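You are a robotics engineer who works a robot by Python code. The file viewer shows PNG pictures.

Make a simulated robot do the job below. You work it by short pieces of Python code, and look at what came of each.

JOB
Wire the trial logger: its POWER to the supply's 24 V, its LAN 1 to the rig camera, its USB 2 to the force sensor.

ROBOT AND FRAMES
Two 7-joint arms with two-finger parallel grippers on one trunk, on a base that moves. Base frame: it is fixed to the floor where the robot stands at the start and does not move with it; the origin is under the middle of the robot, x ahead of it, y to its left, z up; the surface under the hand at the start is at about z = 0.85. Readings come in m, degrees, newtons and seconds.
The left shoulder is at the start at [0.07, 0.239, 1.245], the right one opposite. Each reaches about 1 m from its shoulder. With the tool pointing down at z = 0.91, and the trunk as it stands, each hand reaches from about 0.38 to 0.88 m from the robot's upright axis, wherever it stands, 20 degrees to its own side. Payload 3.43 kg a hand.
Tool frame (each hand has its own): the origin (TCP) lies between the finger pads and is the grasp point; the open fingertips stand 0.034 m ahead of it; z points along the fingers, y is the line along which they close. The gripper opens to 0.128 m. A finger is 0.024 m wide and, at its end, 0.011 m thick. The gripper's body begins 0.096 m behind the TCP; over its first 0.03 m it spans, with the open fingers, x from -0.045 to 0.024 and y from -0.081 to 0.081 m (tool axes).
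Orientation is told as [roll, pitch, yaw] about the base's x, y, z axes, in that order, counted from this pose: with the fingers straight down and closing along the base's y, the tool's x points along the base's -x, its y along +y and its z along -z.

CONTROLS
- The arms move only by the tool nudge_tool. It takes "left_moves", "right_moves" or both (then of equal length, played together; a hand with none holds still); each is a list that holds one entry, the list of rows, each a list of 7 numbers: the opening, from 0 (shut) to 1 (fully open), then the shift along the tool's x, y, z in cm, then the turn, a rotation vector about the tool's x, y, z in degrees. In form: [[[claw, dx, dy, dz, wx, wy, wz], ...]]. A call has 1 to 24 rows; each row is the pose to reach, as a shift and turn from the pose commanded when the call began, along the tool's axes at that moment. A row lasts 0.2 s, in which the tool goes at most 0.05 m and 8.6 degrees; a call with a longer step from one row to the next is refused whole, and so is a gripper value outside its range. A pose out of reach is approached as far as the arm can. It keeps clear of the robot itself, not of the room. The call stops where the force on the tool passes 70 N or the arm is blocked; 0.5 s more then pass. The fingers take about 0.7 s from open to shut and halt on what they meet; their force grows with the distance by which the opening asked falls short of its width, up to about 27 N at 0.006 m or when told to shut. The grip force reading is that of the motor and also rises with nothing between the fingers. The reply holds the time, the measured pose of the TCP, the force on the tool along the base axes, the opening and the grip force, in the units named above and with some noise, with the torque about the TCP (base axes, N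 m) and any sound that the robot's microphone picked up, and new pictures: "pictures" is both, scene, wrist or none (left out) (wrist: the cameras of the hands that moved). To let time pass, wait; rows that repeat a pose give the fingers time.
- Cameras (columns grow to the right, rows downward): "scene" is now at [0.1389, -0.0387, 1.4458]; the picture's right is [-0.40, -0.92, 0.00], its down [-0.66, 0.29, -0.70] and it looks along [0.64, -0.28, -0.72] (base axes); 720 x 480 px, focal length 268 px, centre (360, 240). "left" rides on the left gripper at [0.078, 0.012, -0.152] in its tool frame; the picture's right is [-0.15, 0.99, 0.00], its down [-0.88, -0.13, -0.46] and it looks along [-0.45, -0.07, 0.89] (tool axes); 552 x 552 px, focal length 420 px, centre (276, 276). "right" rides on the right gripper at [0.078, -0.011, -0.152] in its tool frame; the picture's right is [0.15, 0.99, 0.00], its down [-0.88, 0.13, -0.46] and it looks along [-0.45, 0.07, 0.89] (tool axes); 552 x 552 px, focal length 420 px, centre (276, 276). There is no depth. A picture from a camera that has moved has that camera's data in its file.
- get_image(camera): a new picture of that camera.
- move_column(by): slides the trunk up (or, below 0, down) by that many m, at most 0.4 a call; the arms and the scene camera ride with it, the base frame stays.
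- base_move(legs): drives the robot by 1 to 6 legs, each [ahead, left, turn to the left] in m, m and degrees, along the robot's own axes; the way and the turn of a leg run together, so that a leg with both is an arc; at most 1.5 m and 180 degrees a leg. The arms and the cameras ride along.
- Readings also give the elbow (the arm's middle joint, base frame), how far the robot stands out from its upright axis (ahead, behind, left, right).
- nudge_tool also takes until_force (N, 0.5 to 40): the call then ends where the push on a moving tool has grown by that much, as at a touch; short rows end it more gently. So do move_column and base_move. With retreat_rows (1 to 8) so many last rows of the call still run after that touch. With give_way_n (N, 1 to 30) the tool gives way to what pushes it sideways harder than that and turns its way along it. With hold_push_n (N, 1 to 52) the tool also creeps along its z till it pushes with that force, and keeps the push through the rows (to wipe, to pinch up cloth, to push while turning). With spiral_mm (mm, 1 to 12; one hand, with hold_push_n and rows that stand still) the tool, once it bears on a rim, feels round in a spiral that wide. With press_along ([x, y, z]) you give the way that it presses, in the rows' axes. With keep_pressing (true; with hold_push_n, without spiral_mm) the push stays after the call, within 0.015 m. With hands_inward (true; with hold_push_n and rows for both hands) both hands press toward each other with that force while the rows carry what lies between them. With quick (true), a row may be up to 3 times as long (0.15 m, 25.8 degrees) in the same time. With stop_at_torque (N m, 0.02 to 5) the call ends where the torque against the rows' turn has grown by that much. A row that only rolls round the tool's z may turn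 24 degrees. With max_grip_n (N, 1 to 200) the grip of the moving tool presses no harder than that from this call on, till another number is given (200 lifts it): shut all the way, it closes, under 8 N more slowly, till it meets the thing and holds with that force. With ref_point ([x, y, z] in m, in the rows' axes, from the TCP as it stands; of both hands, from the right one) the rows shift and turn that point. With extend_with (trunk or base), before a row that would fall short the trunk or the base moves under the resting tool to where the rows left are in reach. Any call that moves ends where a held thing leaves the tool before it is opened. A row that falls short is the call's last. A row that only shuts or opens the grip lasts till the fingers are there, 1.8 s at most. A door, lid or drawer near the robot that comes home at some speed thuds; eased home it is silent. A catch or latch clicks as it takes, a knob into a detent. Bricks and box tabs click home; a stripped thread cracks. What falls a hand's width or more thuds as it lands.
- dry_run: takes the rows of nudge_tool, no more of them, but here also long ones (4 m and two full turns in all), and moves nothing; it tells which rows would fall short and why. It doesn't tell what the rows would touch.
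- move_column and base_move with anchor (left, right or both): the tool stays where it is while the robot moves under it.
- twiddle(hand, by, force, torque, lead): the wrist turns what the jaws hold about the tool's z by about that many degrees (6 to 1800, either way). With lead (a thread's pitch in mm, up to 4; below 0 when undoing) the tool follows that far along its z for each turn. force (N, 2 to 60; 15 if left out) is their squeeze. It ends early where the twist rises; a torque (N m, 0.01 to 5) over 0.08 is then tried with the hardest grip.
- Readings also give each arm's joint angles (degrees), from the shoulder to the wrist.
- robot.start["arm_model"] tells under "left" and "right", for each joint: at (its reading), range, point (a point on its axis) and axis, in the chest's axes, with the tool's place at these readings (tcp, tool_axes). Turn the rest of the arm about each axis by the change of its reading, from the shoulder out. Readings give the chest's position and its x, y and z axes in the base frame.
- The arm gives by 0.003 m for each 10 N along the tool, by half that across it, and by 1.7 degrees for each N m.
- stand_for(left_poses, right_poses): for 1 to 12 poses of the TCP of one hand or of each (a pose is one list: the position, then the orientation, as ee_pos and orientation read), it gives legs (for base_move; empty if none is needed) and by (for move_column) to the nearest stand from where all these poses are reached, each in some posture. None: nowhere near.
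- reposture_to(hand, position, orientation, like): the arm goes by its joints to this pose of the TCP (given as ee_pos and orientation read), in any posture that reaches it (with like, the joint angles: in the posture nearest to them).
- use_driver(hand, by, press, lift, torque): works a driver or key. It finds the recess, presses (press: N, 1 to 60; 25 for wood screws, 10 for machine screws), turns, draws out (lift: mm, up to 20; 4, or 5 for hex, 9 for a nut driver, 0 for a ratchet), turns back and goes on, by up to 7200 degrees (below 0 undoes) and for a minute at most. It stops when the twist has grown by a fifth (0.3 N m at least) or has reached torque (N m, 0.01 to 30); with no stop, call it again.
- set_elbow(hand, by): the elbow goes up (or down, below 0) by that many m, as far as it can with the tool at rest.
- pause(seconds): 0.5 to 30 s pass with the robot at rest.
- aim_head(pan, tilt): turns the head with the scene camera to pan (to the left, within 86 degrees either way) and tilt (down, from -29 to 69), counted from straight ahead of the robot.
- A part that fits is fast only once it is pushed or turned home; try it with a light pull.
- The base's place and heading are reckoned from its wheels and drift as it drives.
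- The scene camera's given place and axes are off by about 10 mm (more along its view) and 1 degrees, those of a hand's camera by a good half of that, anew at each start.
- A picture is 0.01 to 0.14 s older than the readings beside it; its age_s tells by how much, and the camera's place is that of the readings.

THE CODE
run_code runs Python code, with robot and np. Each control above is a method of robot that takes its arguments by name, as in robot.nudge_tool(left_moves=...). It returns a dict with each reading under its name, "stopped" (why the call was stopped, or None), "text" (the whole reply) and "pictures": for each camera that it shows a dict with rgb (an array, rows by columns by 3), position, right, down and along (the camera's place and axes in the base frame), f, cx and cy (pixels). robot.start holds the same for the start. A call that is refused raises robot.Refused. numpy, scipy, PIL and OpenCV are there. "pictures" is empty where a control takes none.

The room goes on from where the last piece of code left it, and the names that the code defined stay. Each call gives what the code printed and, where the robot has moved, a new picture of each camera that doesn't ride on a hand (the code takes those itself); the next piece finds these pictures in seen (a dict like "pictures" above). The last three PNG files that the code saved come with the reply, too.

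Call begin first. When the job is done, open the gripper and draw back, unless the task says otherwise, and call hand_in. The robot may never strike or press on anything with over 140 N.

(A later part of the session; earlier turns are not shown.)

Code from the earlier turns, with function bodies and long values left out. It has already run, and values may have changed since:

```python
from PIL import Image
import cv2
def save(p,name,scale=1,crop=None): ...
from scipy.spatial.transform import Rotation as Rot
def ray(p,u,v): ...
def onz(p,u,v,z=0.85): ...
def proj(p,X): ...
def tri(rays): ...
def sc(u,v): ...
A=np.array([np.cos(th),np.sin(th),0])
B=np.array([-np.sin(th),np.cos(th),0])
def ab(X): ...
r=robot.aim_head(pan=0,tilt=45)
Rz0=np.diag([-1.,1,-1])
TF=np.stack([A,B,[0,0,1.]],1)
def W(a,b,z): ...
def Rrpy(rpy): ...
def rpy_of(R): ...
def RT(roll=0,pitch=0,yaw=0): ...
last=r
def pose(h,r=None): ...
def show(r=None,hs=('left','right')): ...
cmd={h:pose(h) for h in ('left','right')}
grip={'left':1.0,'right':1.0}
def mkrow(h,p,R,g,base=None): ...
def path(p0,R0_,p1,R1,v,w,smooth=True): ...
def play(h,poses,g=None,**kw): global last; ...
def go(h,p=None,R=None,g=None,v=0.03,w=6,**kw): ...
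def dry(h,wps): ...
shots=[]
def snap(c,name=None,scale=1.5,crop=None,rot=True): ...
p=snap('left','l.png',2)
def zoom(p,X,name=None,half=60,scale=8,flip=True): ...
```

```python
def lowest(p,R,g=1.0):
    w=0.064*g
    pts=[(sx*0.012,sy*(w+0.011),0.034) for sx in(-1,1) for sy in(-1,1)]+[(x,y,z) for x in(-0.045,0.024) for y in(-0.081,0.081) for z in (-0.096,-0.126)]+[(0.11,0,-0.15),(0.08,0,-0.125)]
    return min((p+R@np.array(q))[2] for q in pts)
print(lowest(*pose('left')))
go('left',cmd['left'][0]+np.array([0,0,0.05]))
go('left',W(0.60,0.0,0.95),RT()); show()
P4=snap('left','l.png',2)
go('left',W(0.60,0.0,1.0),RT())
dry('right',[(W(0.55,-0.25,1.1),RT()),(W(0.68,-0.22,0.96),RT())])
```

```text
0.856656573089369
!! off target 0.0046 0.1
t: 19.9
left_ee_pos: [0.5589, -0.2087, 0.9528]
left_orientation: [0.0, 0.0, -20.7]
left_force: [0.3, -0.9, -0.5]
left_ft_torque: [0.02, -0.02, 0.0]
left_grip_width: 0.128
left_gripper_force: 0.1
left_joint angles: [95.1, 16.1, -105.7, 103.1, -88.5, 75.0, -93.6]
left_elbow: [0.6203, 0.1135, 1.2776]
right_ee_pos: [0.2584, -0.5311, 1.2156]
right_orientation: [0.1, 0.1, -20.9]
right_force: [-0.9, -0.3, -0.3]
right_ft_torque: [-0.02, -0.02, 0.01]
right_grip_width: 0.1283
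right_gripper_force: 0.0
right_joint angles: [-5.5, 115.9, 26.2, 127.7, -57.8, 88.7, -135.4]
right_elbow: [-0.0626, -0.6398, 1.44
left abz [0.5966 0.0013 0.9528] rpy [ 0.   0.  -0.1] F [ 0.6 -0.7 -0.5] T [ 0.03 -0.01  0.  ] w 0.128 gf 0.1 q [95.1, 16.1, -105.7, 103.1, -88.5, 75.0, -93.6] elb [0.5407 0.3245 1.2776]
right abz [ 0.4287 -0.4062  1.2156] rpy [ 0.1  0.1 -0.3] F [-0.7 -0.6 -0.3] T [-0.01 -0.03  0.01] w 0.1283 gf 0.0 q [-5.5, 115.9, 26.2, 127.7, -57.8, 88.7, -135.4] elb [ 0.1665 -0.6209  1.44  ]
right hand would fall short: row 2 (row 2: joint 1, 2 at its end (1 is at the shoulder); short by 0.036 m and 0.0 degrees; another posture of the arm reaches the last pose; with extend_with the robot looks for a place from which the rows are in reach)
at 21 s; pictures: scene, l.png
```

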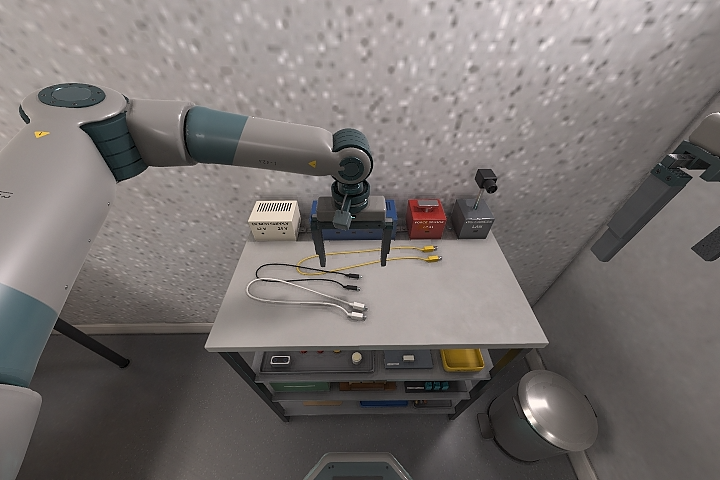

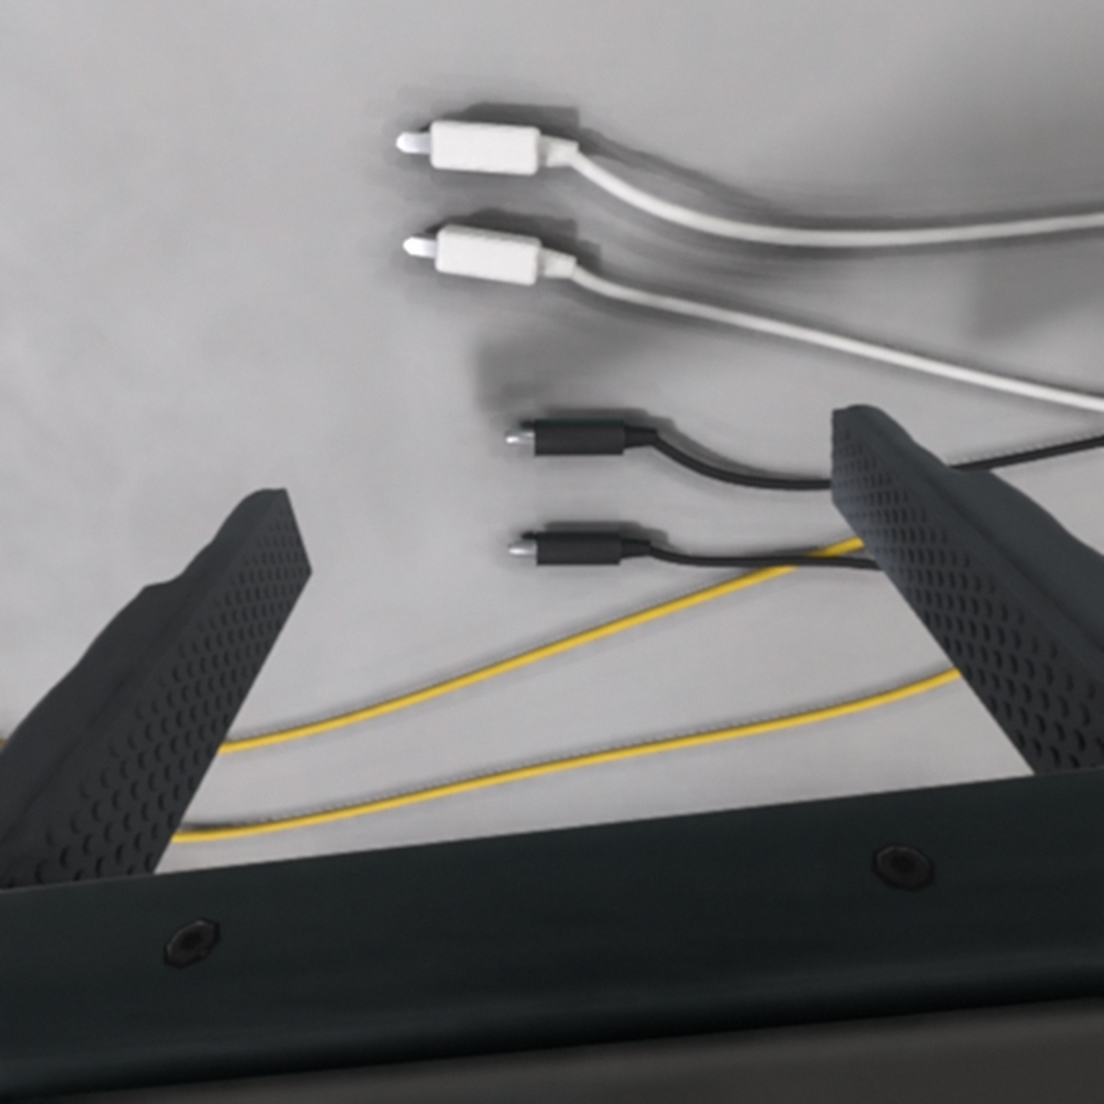

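```python
def go(h,p=None,R=None,g=None,v=0.03,w=6,rebase=True,fix=0,floor=0.862,**kw):
    tp,tR=cmd[h]
    p=tp if p is None else np.array(p); R=tR if R is None else R
    if rebase: cmd[h]=pose(h)
    p0,R0_=cmd[h]
    ps=path(p0,R0_,p,R,v,w)
    gg=max(grip[h],g or 0)
    lo=min(lowest(a_,b_,gg) for a_,b_ in ps)
    if lo<floor and lo<lowest(p0,R0_,gg)-1e-4: raise Exception('too low %.4f'%lo)
    r=play(h,ps,g,**kw)
    for i in range(fix):
        if r['stopped']: break
        cmd[h]=pose(h); r=play(h,[(p,R)]*2,g,**kw)
    pm,Rm=pose(h)
    e=np.linalg.norm(pm-p); ea=np.degrees(Rot.from_matrix(Rm.T@R).magnitude())
    if e>0.004 or ea>1.5: print('!! off target',h,round(e,4),round(ea,1))
    extra=[l for l in r['text'].split('\n') if not any(l.startswith(k) for k in ('t:','left_','right_','trunk travel','robot x','stands out','chest','head pan'))]
    if extra: print(extra)
    return r
def settle(s=0.5):
    global last
    last=robot.pause(seconds=s); return last
go('left',W(0.68,0.2,0.95),RT(pitch=-35)); settle(); show(hs=['left'])
P5=snap('left','l.png',2)
last=robot.reposture_to(hand='right',position=list(W(0.52,-0.33,1.18)),orientation=list(rpy_of(RT())),like=[90,25,-85,100,-90,95,-100])
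print(last['text']); show()
cmd['right']=pose('right')
```

```text
["left joints allow a turn about the tool's z of: [110.0, -320.0]"]
left abz [0.6796 0.2022 0.9505] rpy [  0.1 -34.9  -0.2] F [-0.5  0.1  0.2] T [-0.02 -0.01  0.02] w 0.128 gf 0.1 q [94.6, 42.8, -115.1, 122.0, -136.7, 68.0, -85.7] elb [0.4561 0.5056 1.2679]
t: 31.2
left_ee_pos: [0.7077, -0.05, 0.9509]
left_orientation: [0.1, -34.9, -20.8]
left_force: [0.1, -0.6, 0.0]
left_ft_torque: [0.02, -0.01, 0.0]
left_grip_width: 0.128
left_gripper_force: 0.0
left_joint angles: [95.2, 42.8, -115.4, 122.2, -136.3, 68.0, -85.5]
left_elbow: [0.6053, 0.3118, 1.2704]
right_ee_pos: [0.3712, -0.492, 1.1789]
right_orientation: [0.3, 0.0, -20.6]
right_force: [0.5, -0.2, 0.6]
right_ft_torque: [0.0, 0.01, 0.02]
right_grip_width: 0.1283
right_gripper_force: 0.0
right_joint angles: [123.4, 61.1, -103.7, 121.2, -68.4, 95.1, -121.1]
right_elbow: [0.0846, -0.6734, 1.3738]
trunk travel left (down, up): [-0.731, 0.209]
robot x, y, heading: [0.047, -0.0159, -20.8]
stands out: [0.659, 0.299, 0.589, 0.676]
chest position: [0.0506, -0.0194, 1.251]
chest axes: [[0.934, -0.3573, -0.0037], [0.3573, 0.934, 0.0005], [0.0033, -0.0017, 1.0]]
head pan, tilt: [0.0, 44.9]
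left abz [0.68   0.2022 0.9509] rpy [  0.1 -34.9  -0.2] F [ 0.3 -0.5  0. ] T [ 0.02 -0.    0.  ] w 0.128 gf 0.0 q [95.2, 42.8, -115.4, 122.2, -136.3, 68.0, -85.5] elb [0.4569 0.5048 1.2704]
right abz [ 0.5206 -0.3299  1.1789] rpy [0.3 0.  0. ] F [ 0.5 -0.   0.6] T [-0.    0.01  0.02] w 0.1283 gf 0.0 q [123.4, 61.1, -103.7, 121.2, -68.4, 95.1, -121.1] elb [ 0.3161 -0.6006  1.3738]
at 31 s; pictures: scene, l.png
```

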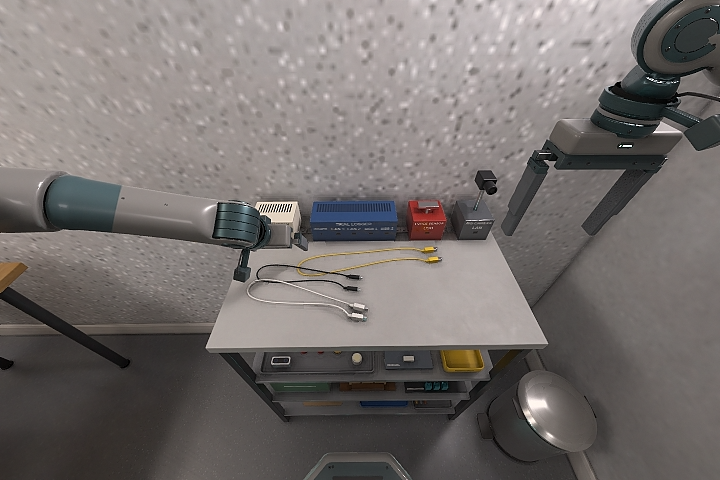

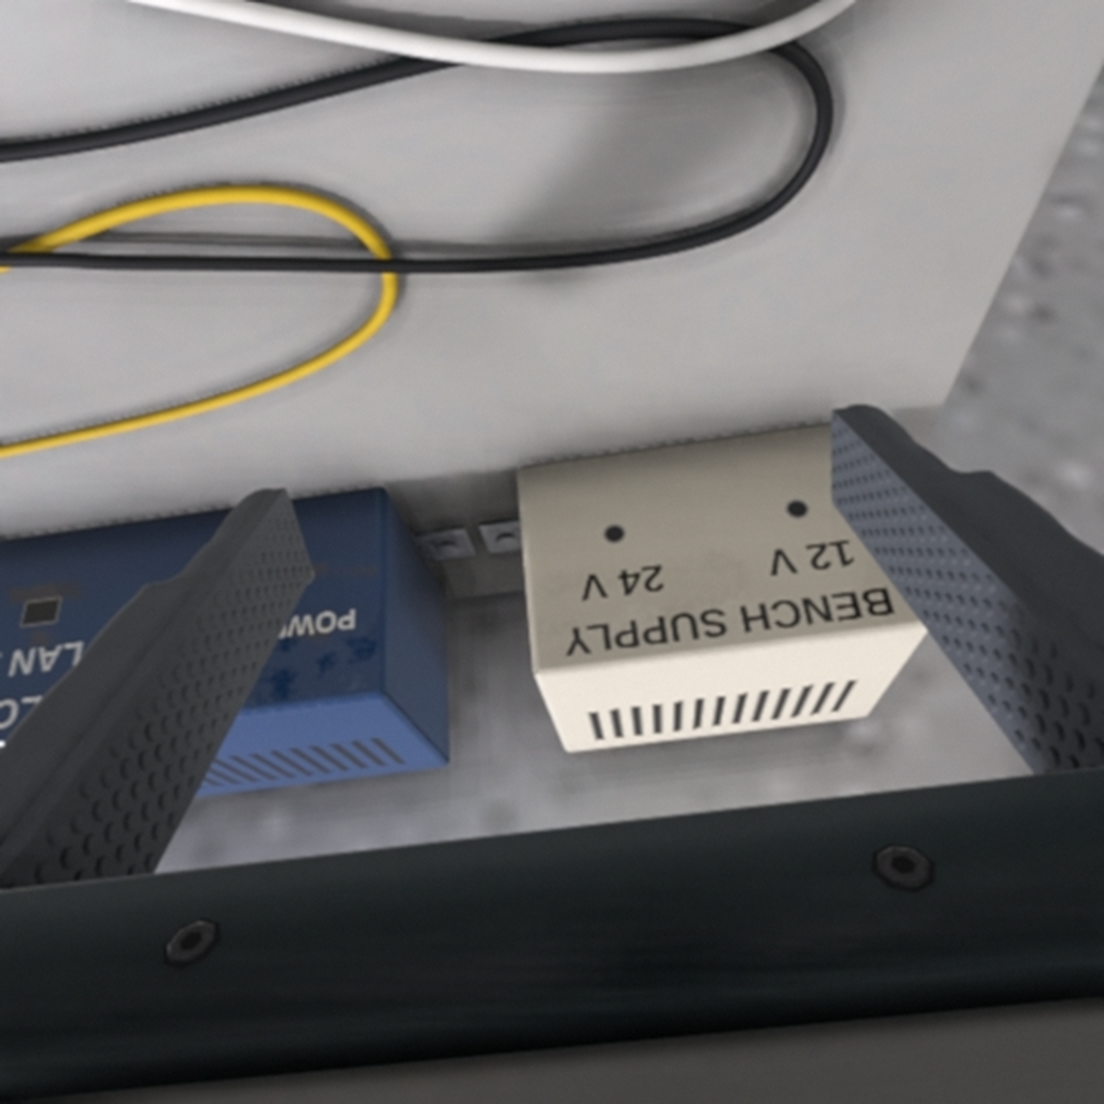

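```python
go('right',W(0.66,-0.22,1.0),RT()); 
go('right',W(0.73,-0.22,0.96),RT()); settle(); show(hs=['right'])
Q1=snap('right','r1.png',2)
go('right',W(0.73,-0.22,0.935),RT(pitch=-45)); settle(); show(hs=['right'])
Q2=snap('right','r2.png',2)
go('right',W(0.70,-0.32,0.94),RT(pitch=-45)); settle(); show(hs=['right'])
Q3=snap('right','r3.png',2)
```

```text
["right joints allow a turn about the tool's z of: [300.0, -50.0]"]
["right joints allow a turn about the tool's z of: [310.0, -40.0]"]
right abz [ 0.7305 -0.2191  0.9605] rpy [-0.1  0.1  0.1] F [-0.7  0.6 -0.6] T [-0.    0.01  0.04] w 0.1283 gf 0.1 q [96.8, 32.7, -110.0, 85.4, -83.0, 74.3, -129.5] elb [ 0.4909 -0.4461  1.2893]
["right joints allow a turn about the tool's z of: [310.0, -110.0]"]
right abz [ 0.7296 -0.2208  0.934 ] rpy [  0.3 -45.1  -0.3] F [ 0.4 -0.   0. ] T [-0.03 -0.01 -0.02] w 0.1283 gf 0.1 q [89.3, 43.0, -114.3, 116.3, -151.5, 64.7, -83.5] elb [ 0.4485 -0.512   1.2361]
["right joints allow a turn about the tool's z of: [340.0, -100.0]"]
right abz [ 0.7015 -0.3187  0.9427] rpy [ -0.6 -45.    0.3] F [ 0.   0.8 -0.1] T [-0.01 -0.03  0.03] w 0.1283 gf 0.0 q [94.0, 57.0, -118.4, 121.2, -151.8, 57.8, -90.1] elb [ 0.3731 -0.5858  1.2465]
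at 41 s; pictures: scene, r1.png, r2.png, r3.png
```

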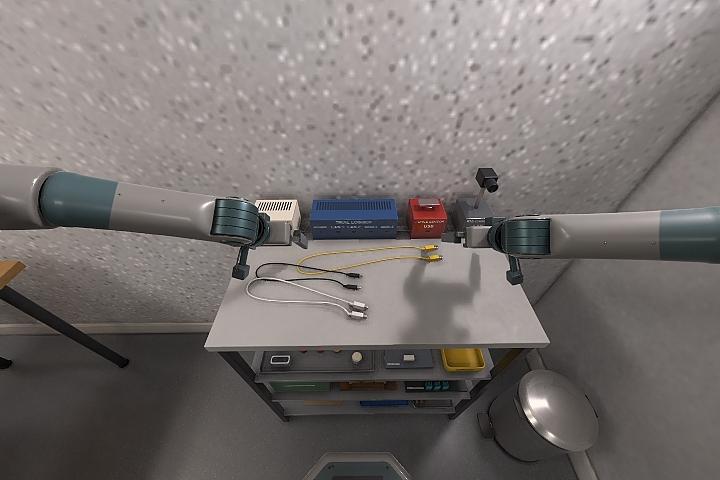

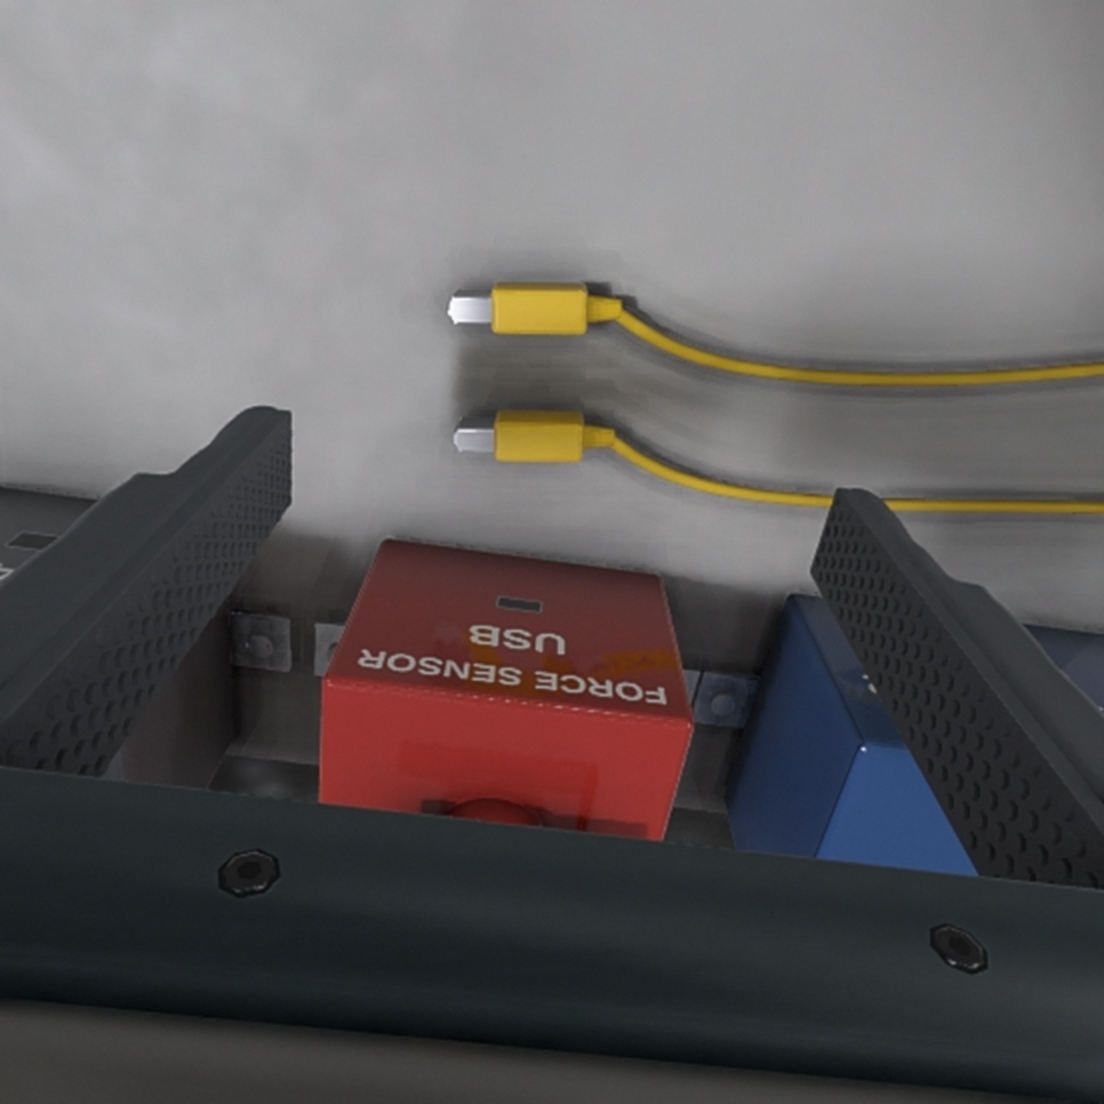

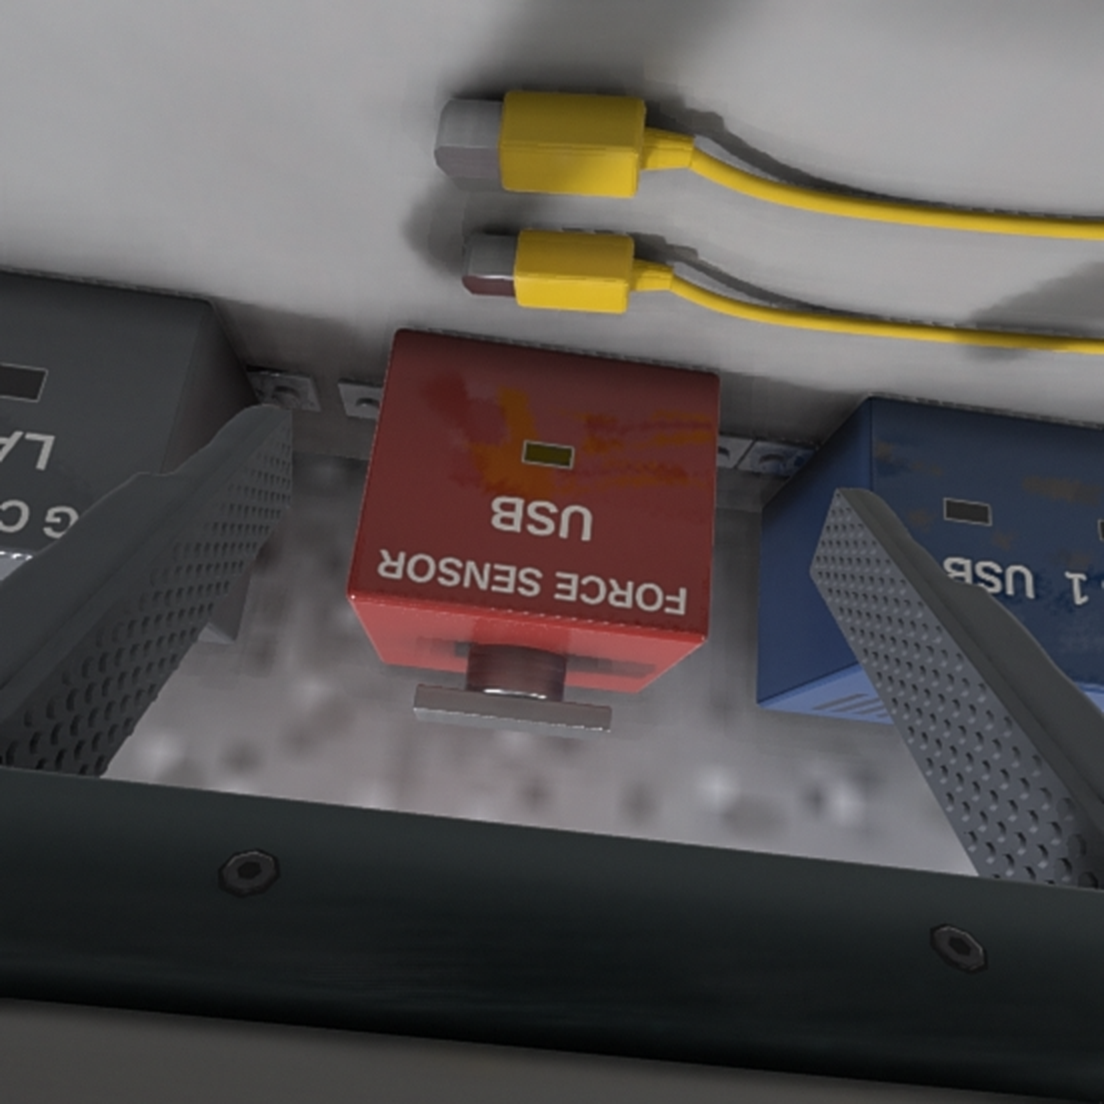

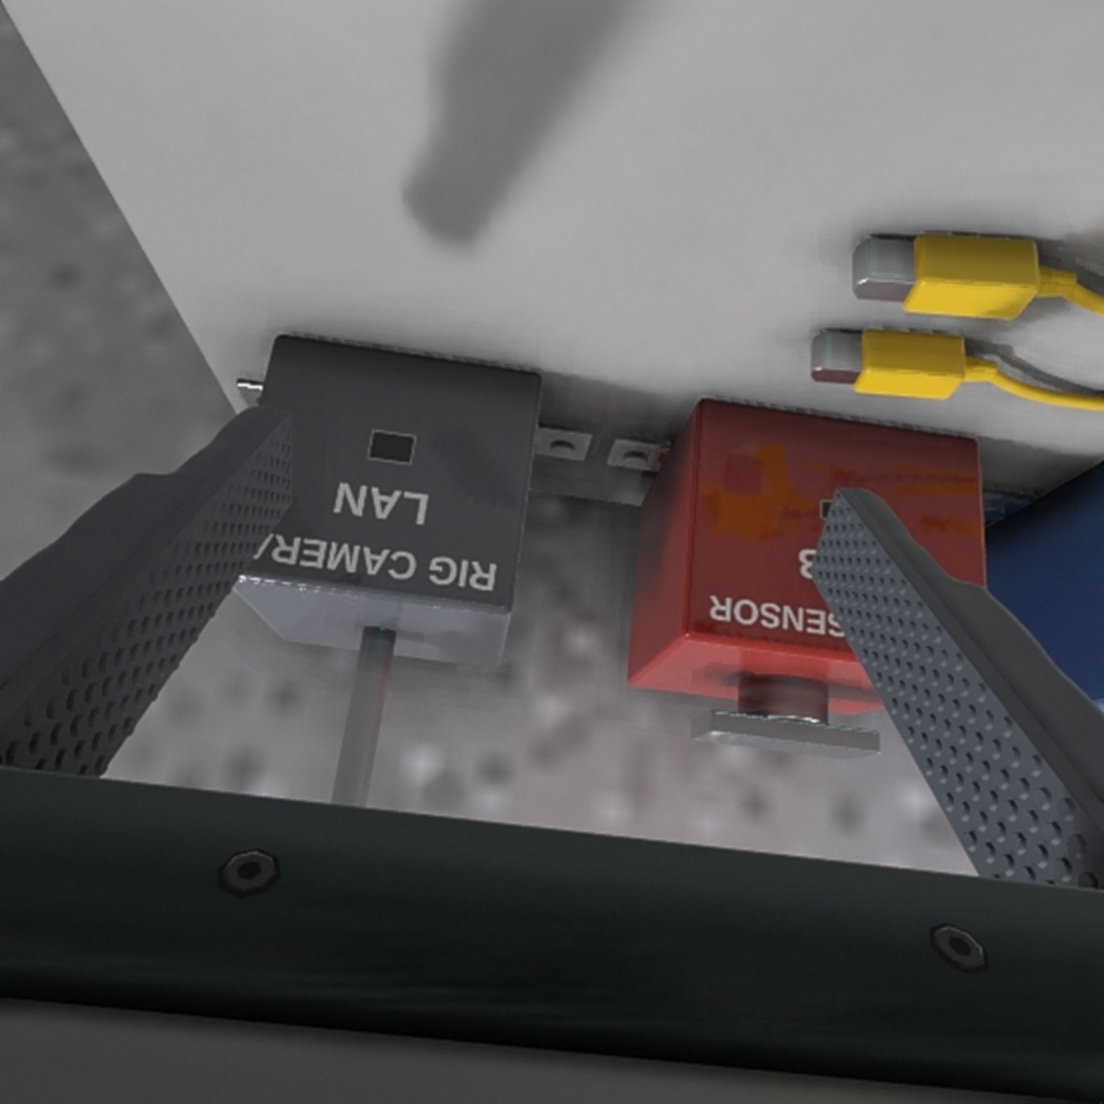

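```python
import io,contextlib
def quiet(f,*a,**k):
    s=io.StringIO()
    with contextlib.redirect_stdout(s): r=f(*a,**k)
    o='\n'.join(l for l in s.getvalue().split('\n') if l and 'joints allow' not in l)
    if o: print(o)
    return r
_go=go
def go(*a,**k): return quiet(_go,*a,**k)
calL=[];calR=[Q1,Q2,Q3]
go('right',W(0.60,-0.36,1.02),RT(pitch=-30))
for (a,b,z,ro,pi,ya) in [(0.70,0.16,0.95,0,-45,0),(0.71,0.20,0.95,0,-40,-30),(0.72,0.16,0.96,0,-10,0),(0.71,0.12,0.96,0,-35,30),(0.70,0.07,0.94,0,-48,0),(0.72,0.06,0.97,15,-15,0),(0.70,0.06,0.96,0,-35,-35),(0.69,-0.03,0.95,0,-40,0),(0.60,0.08,1.0,-15,-35,0),(0.72,0.04,0.97,0,0,45)]:
    go('left',W(a,b,z),RT(ro,pi,ya),floor=0.885); settle(0.6); calL.append(snap('left'))
go('left',W(0.60,0.30,1.02),RT(pitch=-20))
def sheet(ps,name,n=4,s=400):
    m=(len(ps)+n-1)//n
    im=Image.new('RGB',(n*s,m*s))
    for i,p in enumerate(ps):
        x=p if isinstance(p,Image.Image) else Image.fromarray(np.asarray(p['rgb']).astype(np.uint8)).rotate(180)
        im.paste(x.resize((s,s)),((i%n)*s,(i//n)*s))
    im.save(name)
sheet(calL,'cl.png')
for (a,b,z,ro,pi,ya) in [(0.69,-0.30,0.95,0,-40,-25),(0.68,-0.28,0.96,0,-35,25),(0.70,-0.16,0.95,0,-40,-30),(0.72,-0.12,0.97,0,-10,0),(0.70,-0.08,0.96,0,-35,35),(0.70,-0.05,0.94,0,-48,0),(0.70,0.04,0.96,-10,-30,0),(0.60,-0.12,1.0,15,-35,0),(0.72,-0.06,0.97,0,0,30)]:
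    go('right',W(a,b,z),RT(ro,pi,ya),floor=0.885); settle(0.6); calR.append(snap('right'))
go('right',W(0.60,-0.25,1.02),RT(pitch=-20))
sheet(calR,'cr.png'); show()
```

```text
left abz [0.5988 0.2992 1.0206] rpy [ -0.  -20.3   0.4] F [-0.3  0.2 -0.6] T [-0.02 -0.02 -0.03] w 0.128 gf 0.1 q [108.3, 59.4, -114.3, 129.1, -108.0, 70.9, -106.4] elb [0.3572 0.59   1.3153]
right abz [ 0.5986 -0.249   1.0181] rpy [  0.6 -20.   -0.4] F [ 0.5  0.3 -0.6] T [0.02 0.02 0.05] w 0.1283 gf 0.2 q [87.0, 53.7, -87.7, 129.2, -110.9, 85.5, -103.8] elb [ 0.3949 -0.5691  1.2352]
at 103 s; pictures: scene, cl.png, cr.png
```

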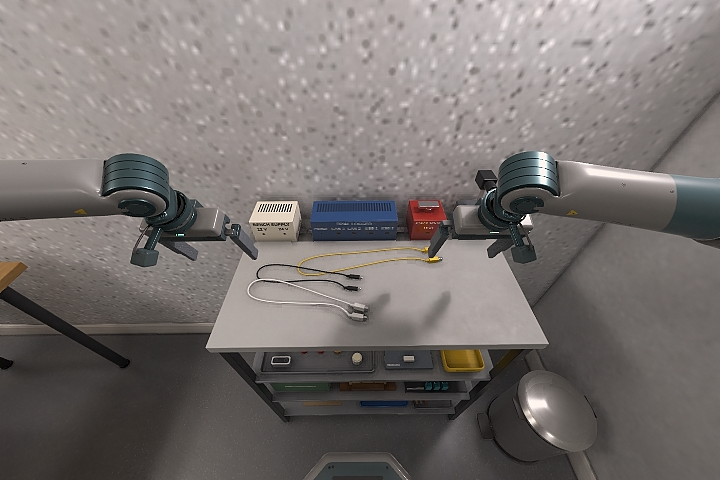

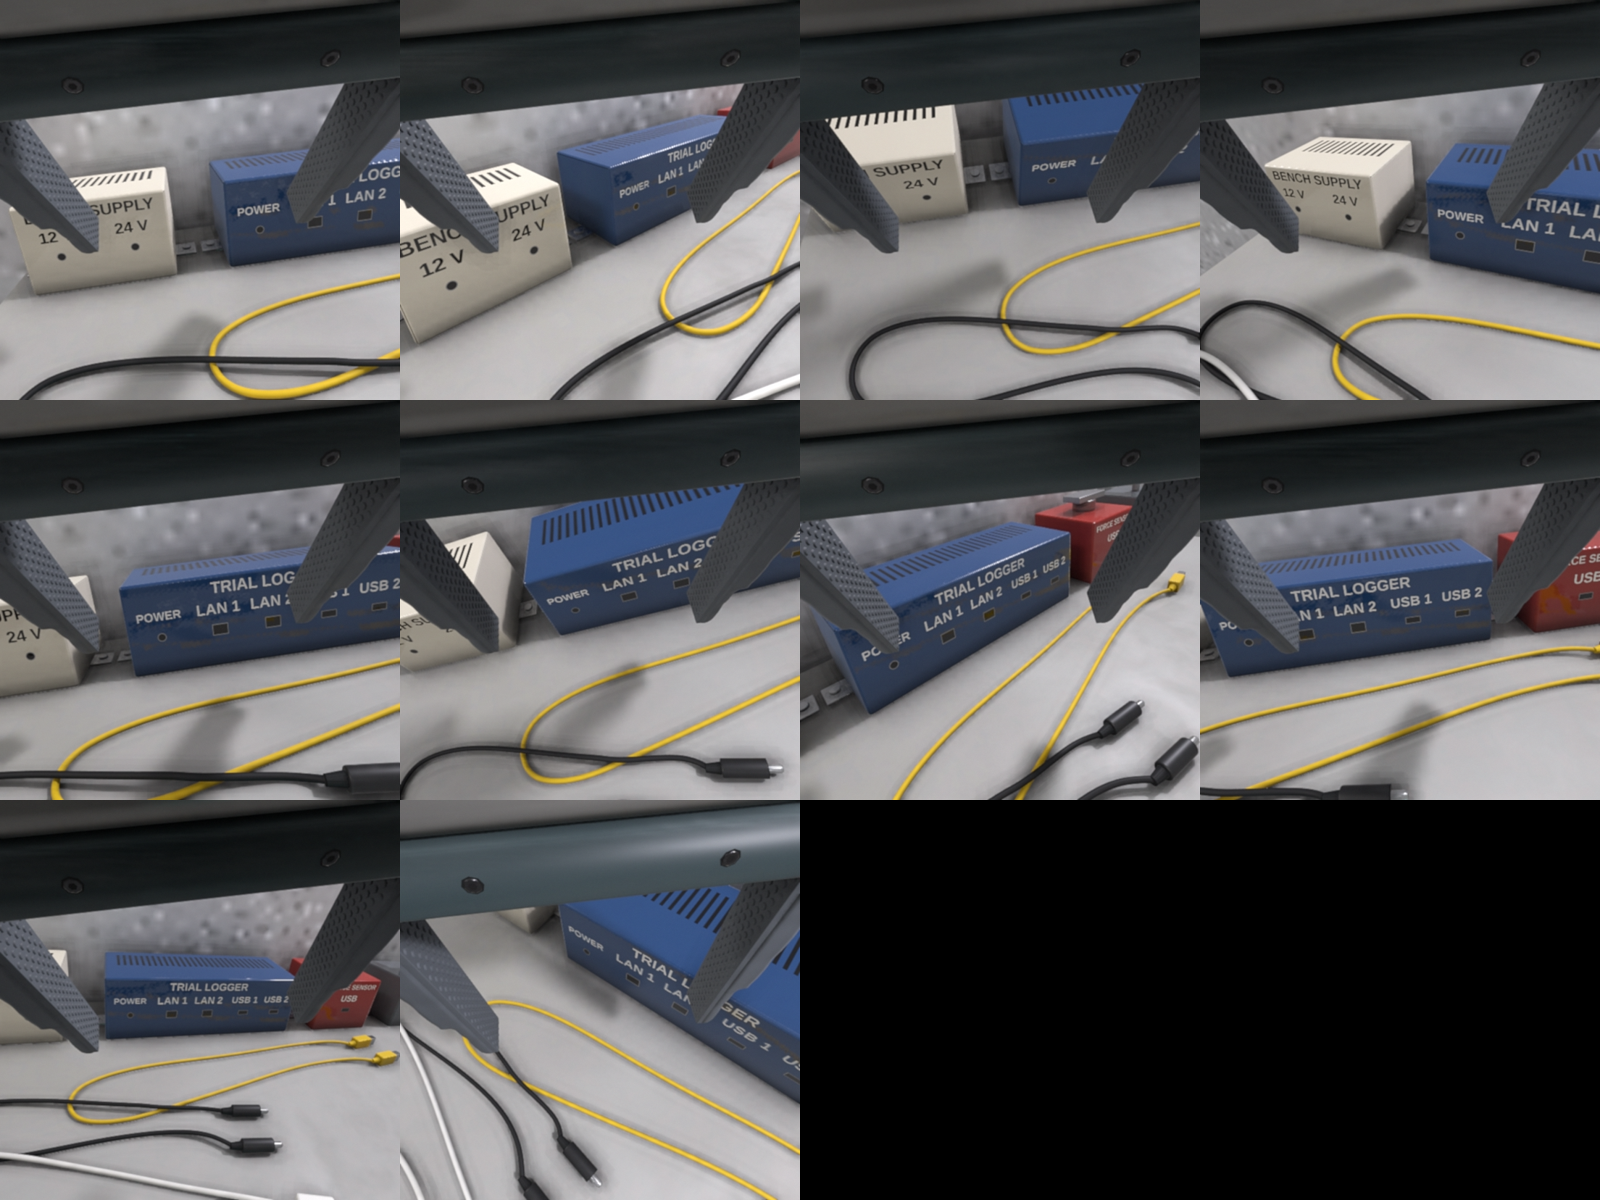

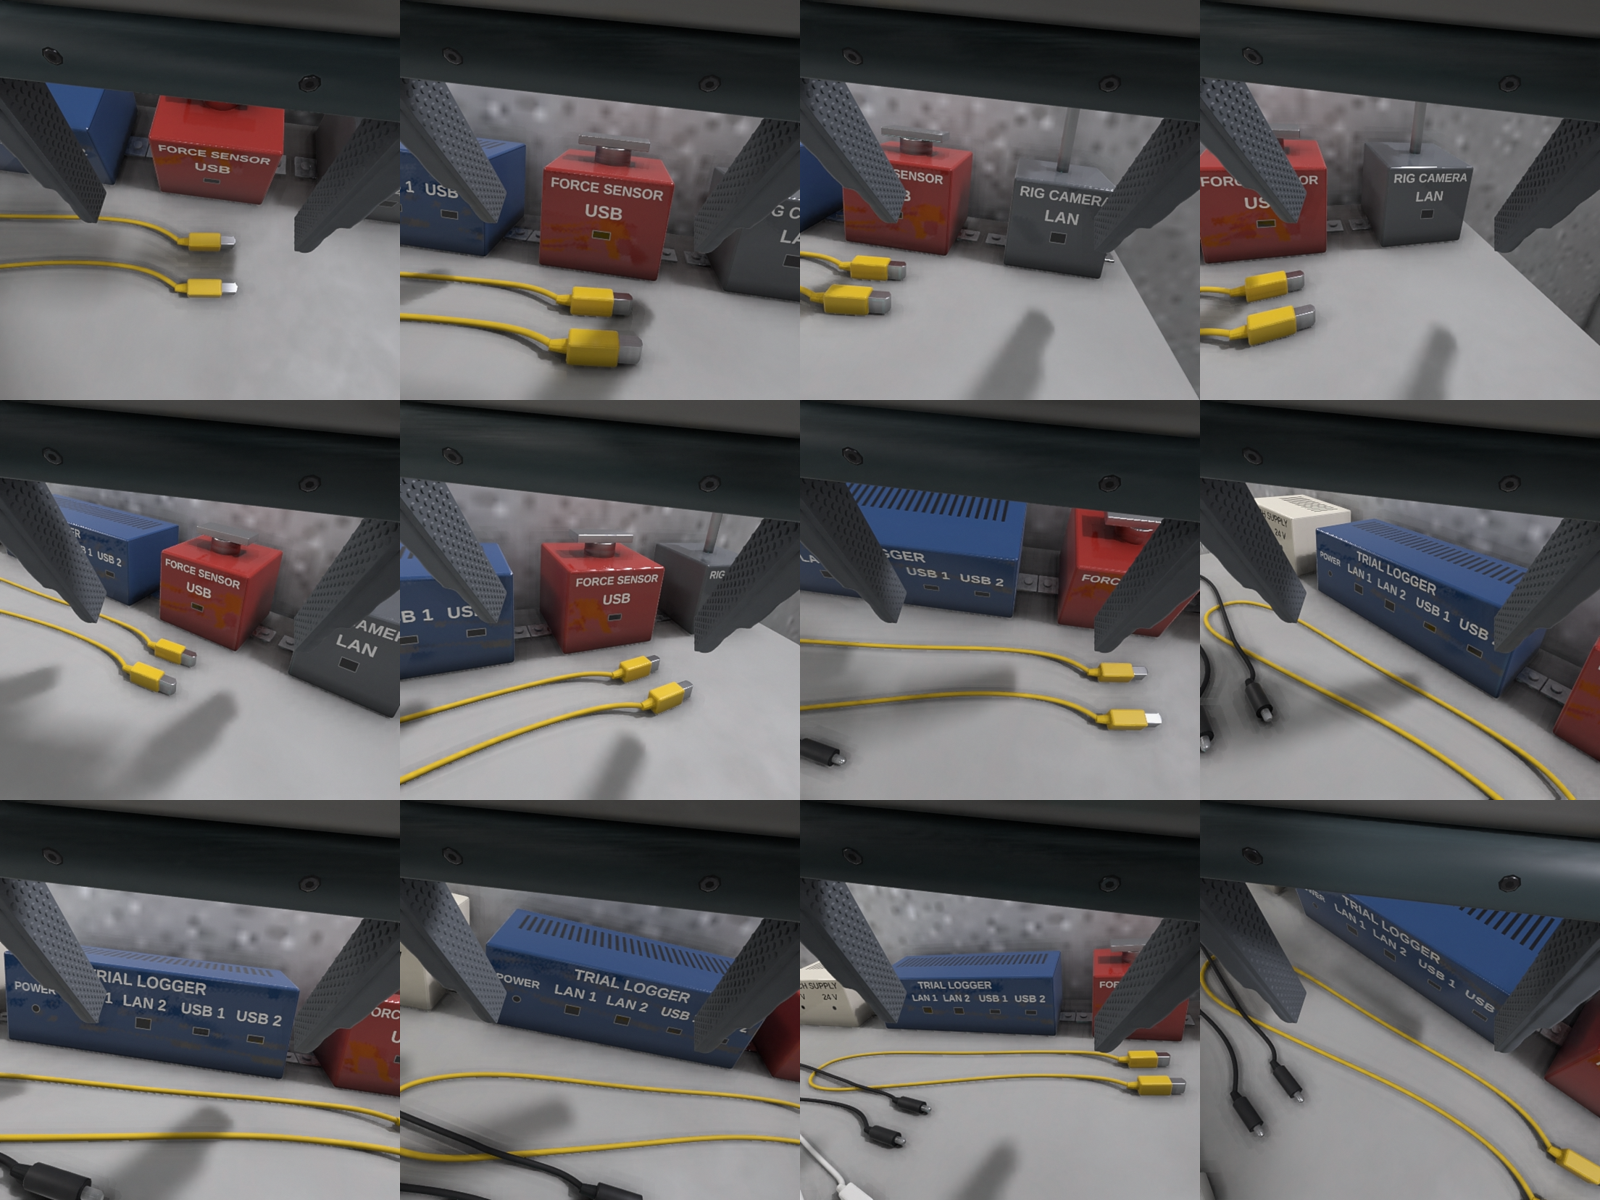

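```python
from scipy.optimize import least_squares
oL=[dict(V12=(62,257),V24=(135,246),PWR=(260,229),LAN1=(315,222),LAN2=(365,215)),dict(V12=(52,285),V24=(134,250),PWR=(236,206),LAN1=(272,191)),dict(V24=(127,197),PWR=(252,181)),dict(V24=(148,217),PWR=(260,235),LAN1=(325,246)),dict(V24=(31,256),PWR=(162,237),LAN1=(221,229),LAN2=(273,222),USB1=(329,213),USB2=(379,206)),dict(PWR=(176,210),LAN1=(229,196),LAN2=(282,183)),dict(PWR=(94,265),LAN1=(148,236),LAN2=(189,215),USB1=(226,195),USB2=(256,180)),dict(PWR=(49,243),LAN2=(158,227),USB1=(212,220),USB2=(263,213),SUSB=(386,196)),dict(PWR=(130,215),LAN1=(172,214),LAN2=(207,214),USB1=(243,212),USB2=(273,212),SUSB=(345,210)),dict(PWR=(186,151),LAN1=(233,180),LAN2=(280,209),USB1=(337,243))]
oR=[dict(SUSB=(212,181)),dict(USB2=(50,215),SUSB=(201,235)),dict(CLAN=(258,238)),dict(SUSB=(66,223),CLAN=(227,214)),dict(USB2=(110,174),SUSB=(197,207),CLAN=(349,264)),dict(USB2=(76,232),SUSB=(215,218)),dict(USB1=(131,188),USB2=(183,194)),dict(LAN1=(159,189),LAN2=(190,206),USB1=(230,227),USB2=(275,251)),dict(PWR=(36,208),LAN2=(143,223),USB1=(201,232),USB2=(255,239)),dict(PWR=(116,199),LAN1=(172,210),LAN2=(222,221),USB1=(275,231)),dict(LAN1=(128,211),LAN2=(160,211),USB1=(196,212),USB2=(231,212),V24=(34,208)),dict(LAN1=(152,130),LAN2=(191,155),USB1=(235,183))]
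obs=[]
for ps,os_ in((calL,oL),(calR,oR)):
    for p,o in zip(ps,os_):
        for k,(x,y) in o.items(): obs.append([p,k,np.array([552-x*1.38,552-y*1.38])])
names=['V12','V24','PWR','LAN1','LAN2','USB1','USB2','SUSB','CLAN']
corr={'left':np.zeros(6),'right':np.zeros(6),'scene':np.zeros(6)}
def C(p,c=None):
    c=corr[p['cam']] if c is None else c
    M=np.stack([p['right'],p['down'],p['along']],1); U,_,Vt=np.linalg.svd(M); M=U@Vt
    M2=M@Rot.from_rotvec(c[3:6]).as_matrix()
    q=dict(p); q['position']=np.array(p['position'])+M@c[:3]; q['right'],q['down'],q['along']=M2.T
    return q
def BA(obs,X0):
    def res(x):
        cs={'left':x[:6],'right':x[6:12]}; X=x[12:].reshape(-1,3); cache={}
        r=[]
        for p,k,uv in obs:
            if p['i'] not in cache: cache[p['i']]=C(p,cs[p['cam']])
            r+=list(proj(cache[p['i']],X[names.index(k)])-uv)
        for c in cs.values(): r+=list(c[:3]/0.006*0.5)+list(c[3:]/0.012*0.5)
        return np.array(r)
    s=least_squares(res,np.r_[corr['left'],corr['right'],X0.ravel()],loss='soft_l1',x_scale=0.001)
    r=res(s.x)[:-12].reshape(-1,2)
    corr['left']=s.x[:6];corr['right']=s.x[6:12]
    print('rms',np.sqrt((r**2).mean()),'max',abs(r).max()); print({k:(np.round(v[:3]*1000,1),np.round(np.degrees(v[3:]),2)) for k,v in corr.items()})
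    return s.x[12:].reshape(-1,3),r
X0=np.array([tri([ray(p,*uv) for p,k,uv in obs if k==n])[0] for n in names])
X,r=BA(obs,X0)
for n,x,x0 in zip(names,X,X0): print(n,ab(x),ab(x0))
```

```text
rms 0.9909360856371711 max 4.1141685589510075
{'left': (array([-2.2, -0.1, -1.5]), array([0.37, 0.06, 0.18])), 'right': (array([ 1. , -3.4, -1.2]), array([-0.25, -0.6 ,  0.18])), 'scene': (array([0., 0., 0.]), array([0., 0., 0.]))}
V12 [0.789  0.2783 0.8856] [0.7891 0.2786 0.8866]
V24 [0.7863 0.2142 0.8857] [0.7847 0.2151 0.8889]
PWR [0.7862 0.1015 0.8855] [0.7865 0.1031 0.8877]
LAN1 [0.786  0.0495 0.8857] [0.7854 0.0516 0.8884]
LAN2 [0.7866 0.0014 0.8846] [0.7862 0.0036 0.8872]
USB1 [ 0.7865 -0.0505  0.8851] [ 0.7863 -0.048   0.8875]
USB2 [ 0.7854 -0.0979  0.8853] [ 0.7856 -0.0958  0.8877]
SUSB [ 0.7849 -0.2227  0.8849] [ 0.7861 -0.2206  0.8869]
CLAN [ 0.7839 -0.3706  0.8849] [ 0.7836 -0.3677  0.8875]
at 103 s; pictures: none, as the robot has not moved
```

```python
def rect(p,O,ex,ey,hx,hy,res=0.0002,interp=cv2.INTER_CUBIC):
    q=C(p); nx=int(round(hx/res)); ny=int(round(hy/res))
    gx,gy=np.meshgrid(np.arange(-nx,nx+1)*res,np.arange(-ny,ny+1)*res)
    P=O+gx[...,None]*ex+gy[...,None]*ey-q['position']
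    z=P@q['along']; u=q['cx']+q['f']*(P@q['right'])/z-0.5; v=q['cy']+q['f']*(P@q['down'])/z-0.5
    return cv2.remap(np.asarray(p['rgb']).astype(np.uint8),u.astype(np.float32),v.astype(np.float32),interp)
Z=np.array([0,0,1.])
def gray(im): return im.astype(np.float32).mean(2)
def subpix(m):
    y,x=np.unravel_index(np.argmax(m),m.shape); dx=dy=0
    if 0<x<m.shape[1]-1: dx=0.5*(m[y,x-1]-m[y,x+1])/(m[y,x-1]-2*m[y,x]+m[y,x+1])
    if 0<y<m.shape[0]-1: dy=0.5*(m[y-1,x]-m[y+1,x])/(m[y-1,x]-2*m[y,x]+m[y+1,x])
    return x+dx-(m.shape[1]-1)/2,y+dy-(m.shape[0]-1)/2,m[y,x]
SK=dict(zip(names,X))
tmpl={}
for it in range(3):
    avg=[]
    for n in names:
        oo=[o for o in obs if o[1]==n]
        pats=[]
        for p,k,uv in oo:
            o_,d=ray(C(p),*uv); O=o_+d*((SK[n]-o_)@A)/(d@A)
            pats.append((O,rect(p,O,-B,-Z,0.014,0.011)))
        m=np.mean([x[1] for x in pats],0); g=gray(m)
        hw=48 if n[:3] not in('V12','V24','PWR') else 26; hh=36 if hw==48 else 26
        # centre by symmetry
        t=g[55-hh:56+hh,70-hw:71+hw]; sx,sy,_=subpix(cv2.matchTemplate(g,t[::-1,::-1].copy(),cv2.TM_CCOEFF_NORMED))
        g2=cv2.warpAffine(g,np.float32([[1,0,-sx/2],[0,1,-sy/2]]),g.shape[::-1],borderMode=cv2.BORDER_REPLICATE)
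        t=g2[55-hh:56+hh,70-hw:71+hw]; t=(t+t[::-1,::-1])/2; tmpl[n]=t
        avg.append(Image.fromarray(m.astype(np.uint8)))
        for o,(O,im) in zip(oo,pats):
            dx,dy,s=subpix(cv2.matchTemplate(gray(im),t,cv2.TM_CCOEFF_NORMED))
            o[2]=proj(C(o[0]),O-B*dx*0.0002-Z*dy*0.0002)
    X,r=BA(obs,X); SK=dict(zip(names,X))
for n in names: print(n,ab(SK[n]))
im=Image.new('RGB',(141*3*3,111*3*3))
for i,a_ in enumerate(avg): im.paste(a_.resize((423,333),Image.BICUBIC),((i%3)*423,(i//3)*333))
im.save('sock.png')
for o,rr in zip(obs,r):
    if abs(rr).max()>1.2: print(o[0]['cam'],o[0]['i'],o[1],rr)
```

```text
rms 0.8440157750877341 max 3.433146272285313
{'left': (array([-2.2,  0. , -1.5]), array([0.36, 0.07, 0.16])), 'right': (array([ 1.5, -2.1, -2. ]), array([-0.06, -0.72,  0.17])), 'scene': (array([0., 0., 0.]), array([0., 0., 0.]))}
rms 0.8439737210855047 max 3.4283608508834504
{'left': (array([-2.2,  0. , -1.5]), array([0.36, 0.07, 0.16])), 'right': (array([ 1.5, -2.1, -2. ]), array([-0.06, -0.72,  0.17])), 'scene': (array([0., 0., 0.]), array([0., 0., 0.]))}
rms 0.8439855130157762 max 3.4279309115732417
{'left': (array([-2.2,  0. , -1.5]), array([0.36, 0.07, 0.16])), 'right': (array([ 1.5, -2.1, -2. ]), array([-0.06, -0.72,  0.17])), 'scene': (array([0., 0., 0.]), array([0., 0., 0.]))}
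V12 [0.7888 0.2784 0.8854]
V24 [0.7864 0.2142 0.8853]
PWR [0.7861 0.1014 0.8854]
LAN1 [0.7861 0.0496 0.8857]
LAN2 [0.7861 0.0015 0.8853]
USB1 [ 0.7862 -0.0505  0.8851]
USB2 [ 0.7853 -0.0981  0.8855]
SUSB [ 0.7851 -0.2229  0.885 ]
CLAN [ 0.7832 -0.3708  0.8853]
left 8 V12 [-0.1518  3.4279]
left 8 V24 [0.6309 1.5989]
left 8 PWR [1.0055 1.5346]
left 8 LAN1 [1.2235 1.9321]
left 9 V12 [-0.1201 -1.2886]
left 9 V24 [-1.0461 -2.8755]
left 9 PWR [-0.6627 -1.9638]
left 9 LAN1 [-0.5588 -1.3718]
left 11 PWR [-1.4677 -0.4342]
left 11 LAN1 [-1.6349 -0.2802]
left 15 SUSB [-1.8012  0.0024]
right 6 USB2 [-1.6279 -0.5163]
right 21 USB2 [1.2043 0.3922]
right 22 LAN1 [ 0.6123 -1.2437]
right 22 LAN2 [ 0.5726 -1.5297]
right 22 USB1 [ 0.4945 -1.2933]
right 22 USB2 [ 1.8225 -0.5587]
right 23 USB2 [0.5782 1.5153]
right 24 PWR [-1.7261 -1.5418]
right 24 LAN1 [-1.307  -0.8134]
at 103 s; pictures: sock.png
```

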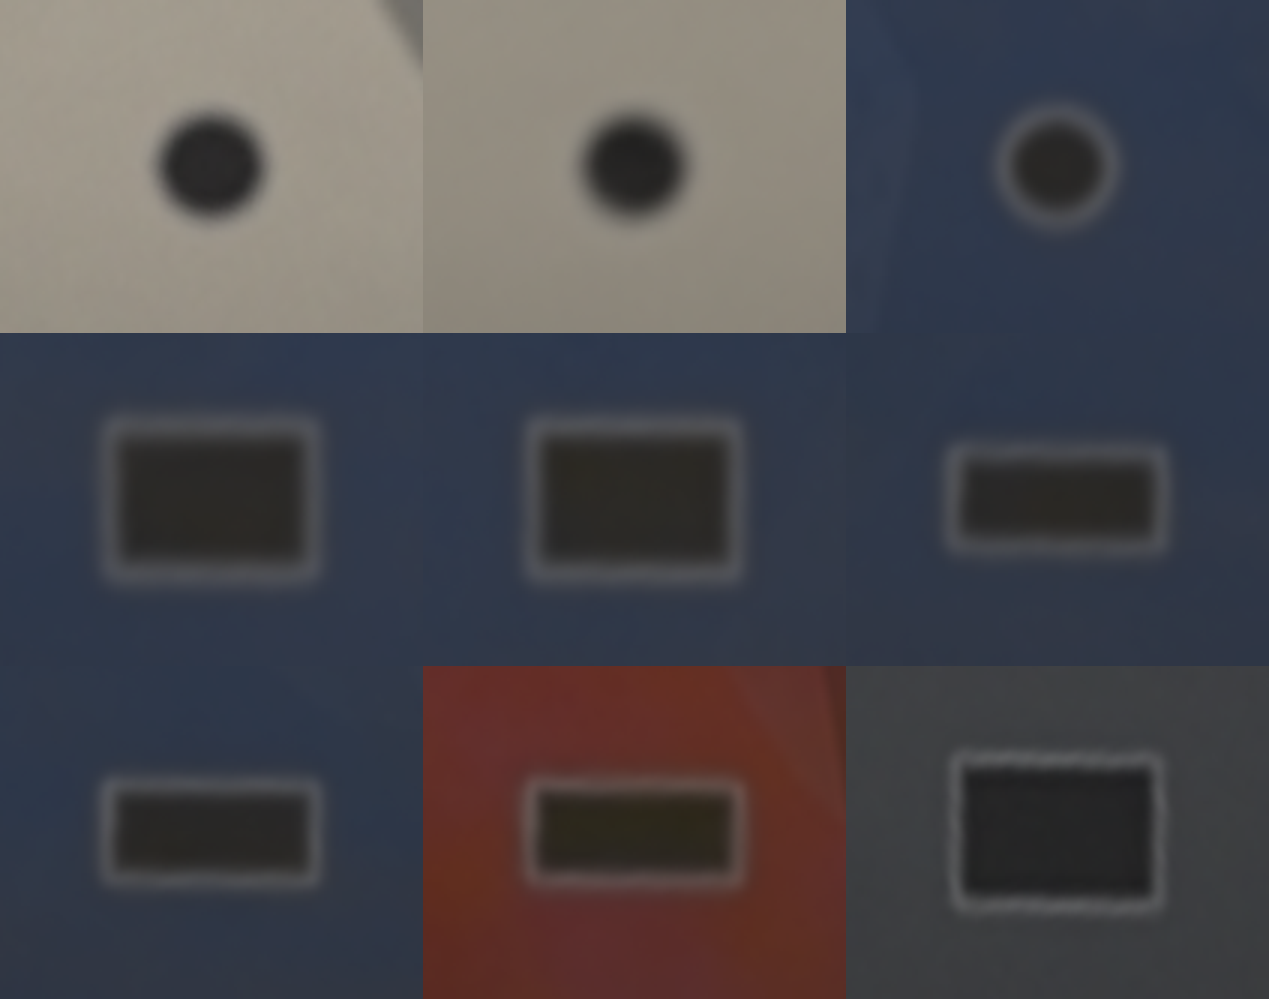

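```python
from PIL import ImageDraw
def gridview(p,O,ex,ey,hx,hy,res=0.0001,step=0.005,lab=None):
    im=Image.fromarray(rect(p,O,ex,ey,hx,hy,res)); d=ImageDraw.Draw(im,'RGBA'); nx=int(round(hx/res)); ny=int(round(hy/res))
    for i in range(-int(hx/step),int(hx/step)+1):
        x=nx+i*step/res; d.line([(x,0),(x,im.height)],fill=(255,0,0,110 if i==0 else 45)); d.text((x+2,2),'%g'%round(i*step*1000),fill=(255,0,0))
    for i in range(-int(hy/step),int(hy/step)+1):
        y=ny+i*step/res; d.line([(0,y),(im.width,y)],fill=(255,0,0,110 if i==0 else 45)); d.text((2,y+2),'%g'%round(i*step*1000),fill=(255,0,0))
    return im
def stack(ims,name,horiz=False):
    if horiz:
        im=Image.new('RGB',(sum(i.width for i in ims),max(i.height for i in ims)));x=0
        for i in ims: im.paste(i,(x,0));x+=i.width
    else:
        im=Image.new('RGB',(max(i.width for i in ims),sum(i.height for i in ims)));y=0
        for i in ims: im.paste(i,(0,y));y+=i.height
    im.save(name); return im
# yellow near plug corners
def T2(*a): 
    X,e=tri([ray(C(p),*uv) for p,uv in a]); return ab(X),np.round(np.array(e)*1000,1)
print('Y top front far',T2((Q1,(492/2,332/2)),(Q2,(501/2,190/2))))
print('Y top back far',T2((Q1,(586/2,334/2)),(Q2,(637/2,197/2))))
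print('Y top front near',T2((Q1,(492/2,291/2)),(Q2,(500/2,140/2))))
print('Y bottom near front',ab(onz(C(Q2),503/2,91/2)),ab(onz(C(Q2),645/2,98/2)))
stack([gridview(Q1,W(0.692,-0.22,0.865),-B,-A,0.04,0.02),gridview(Q2,W(0.692,-0.22,0.865),-B,-A,0.04,0.03)],'y.png')
```

```text
Y top front far (array([ 0.7061, -0.2416,  0.8637]), array([0.6, 0.6]))
Y top back far (array([ 0.7028, -0.214 ,  0.8633]), array([0.7, 0.7]))
Y top front near (array([ 0.6948, -0.2426,  0.8618]), array([0.9, 0.9]))
Y bottom near front [ 0.6945 -0.2426  0.85  ] [ 0.691  -0.2148  0.85  ]
at 103 s; pictures: y.png
```

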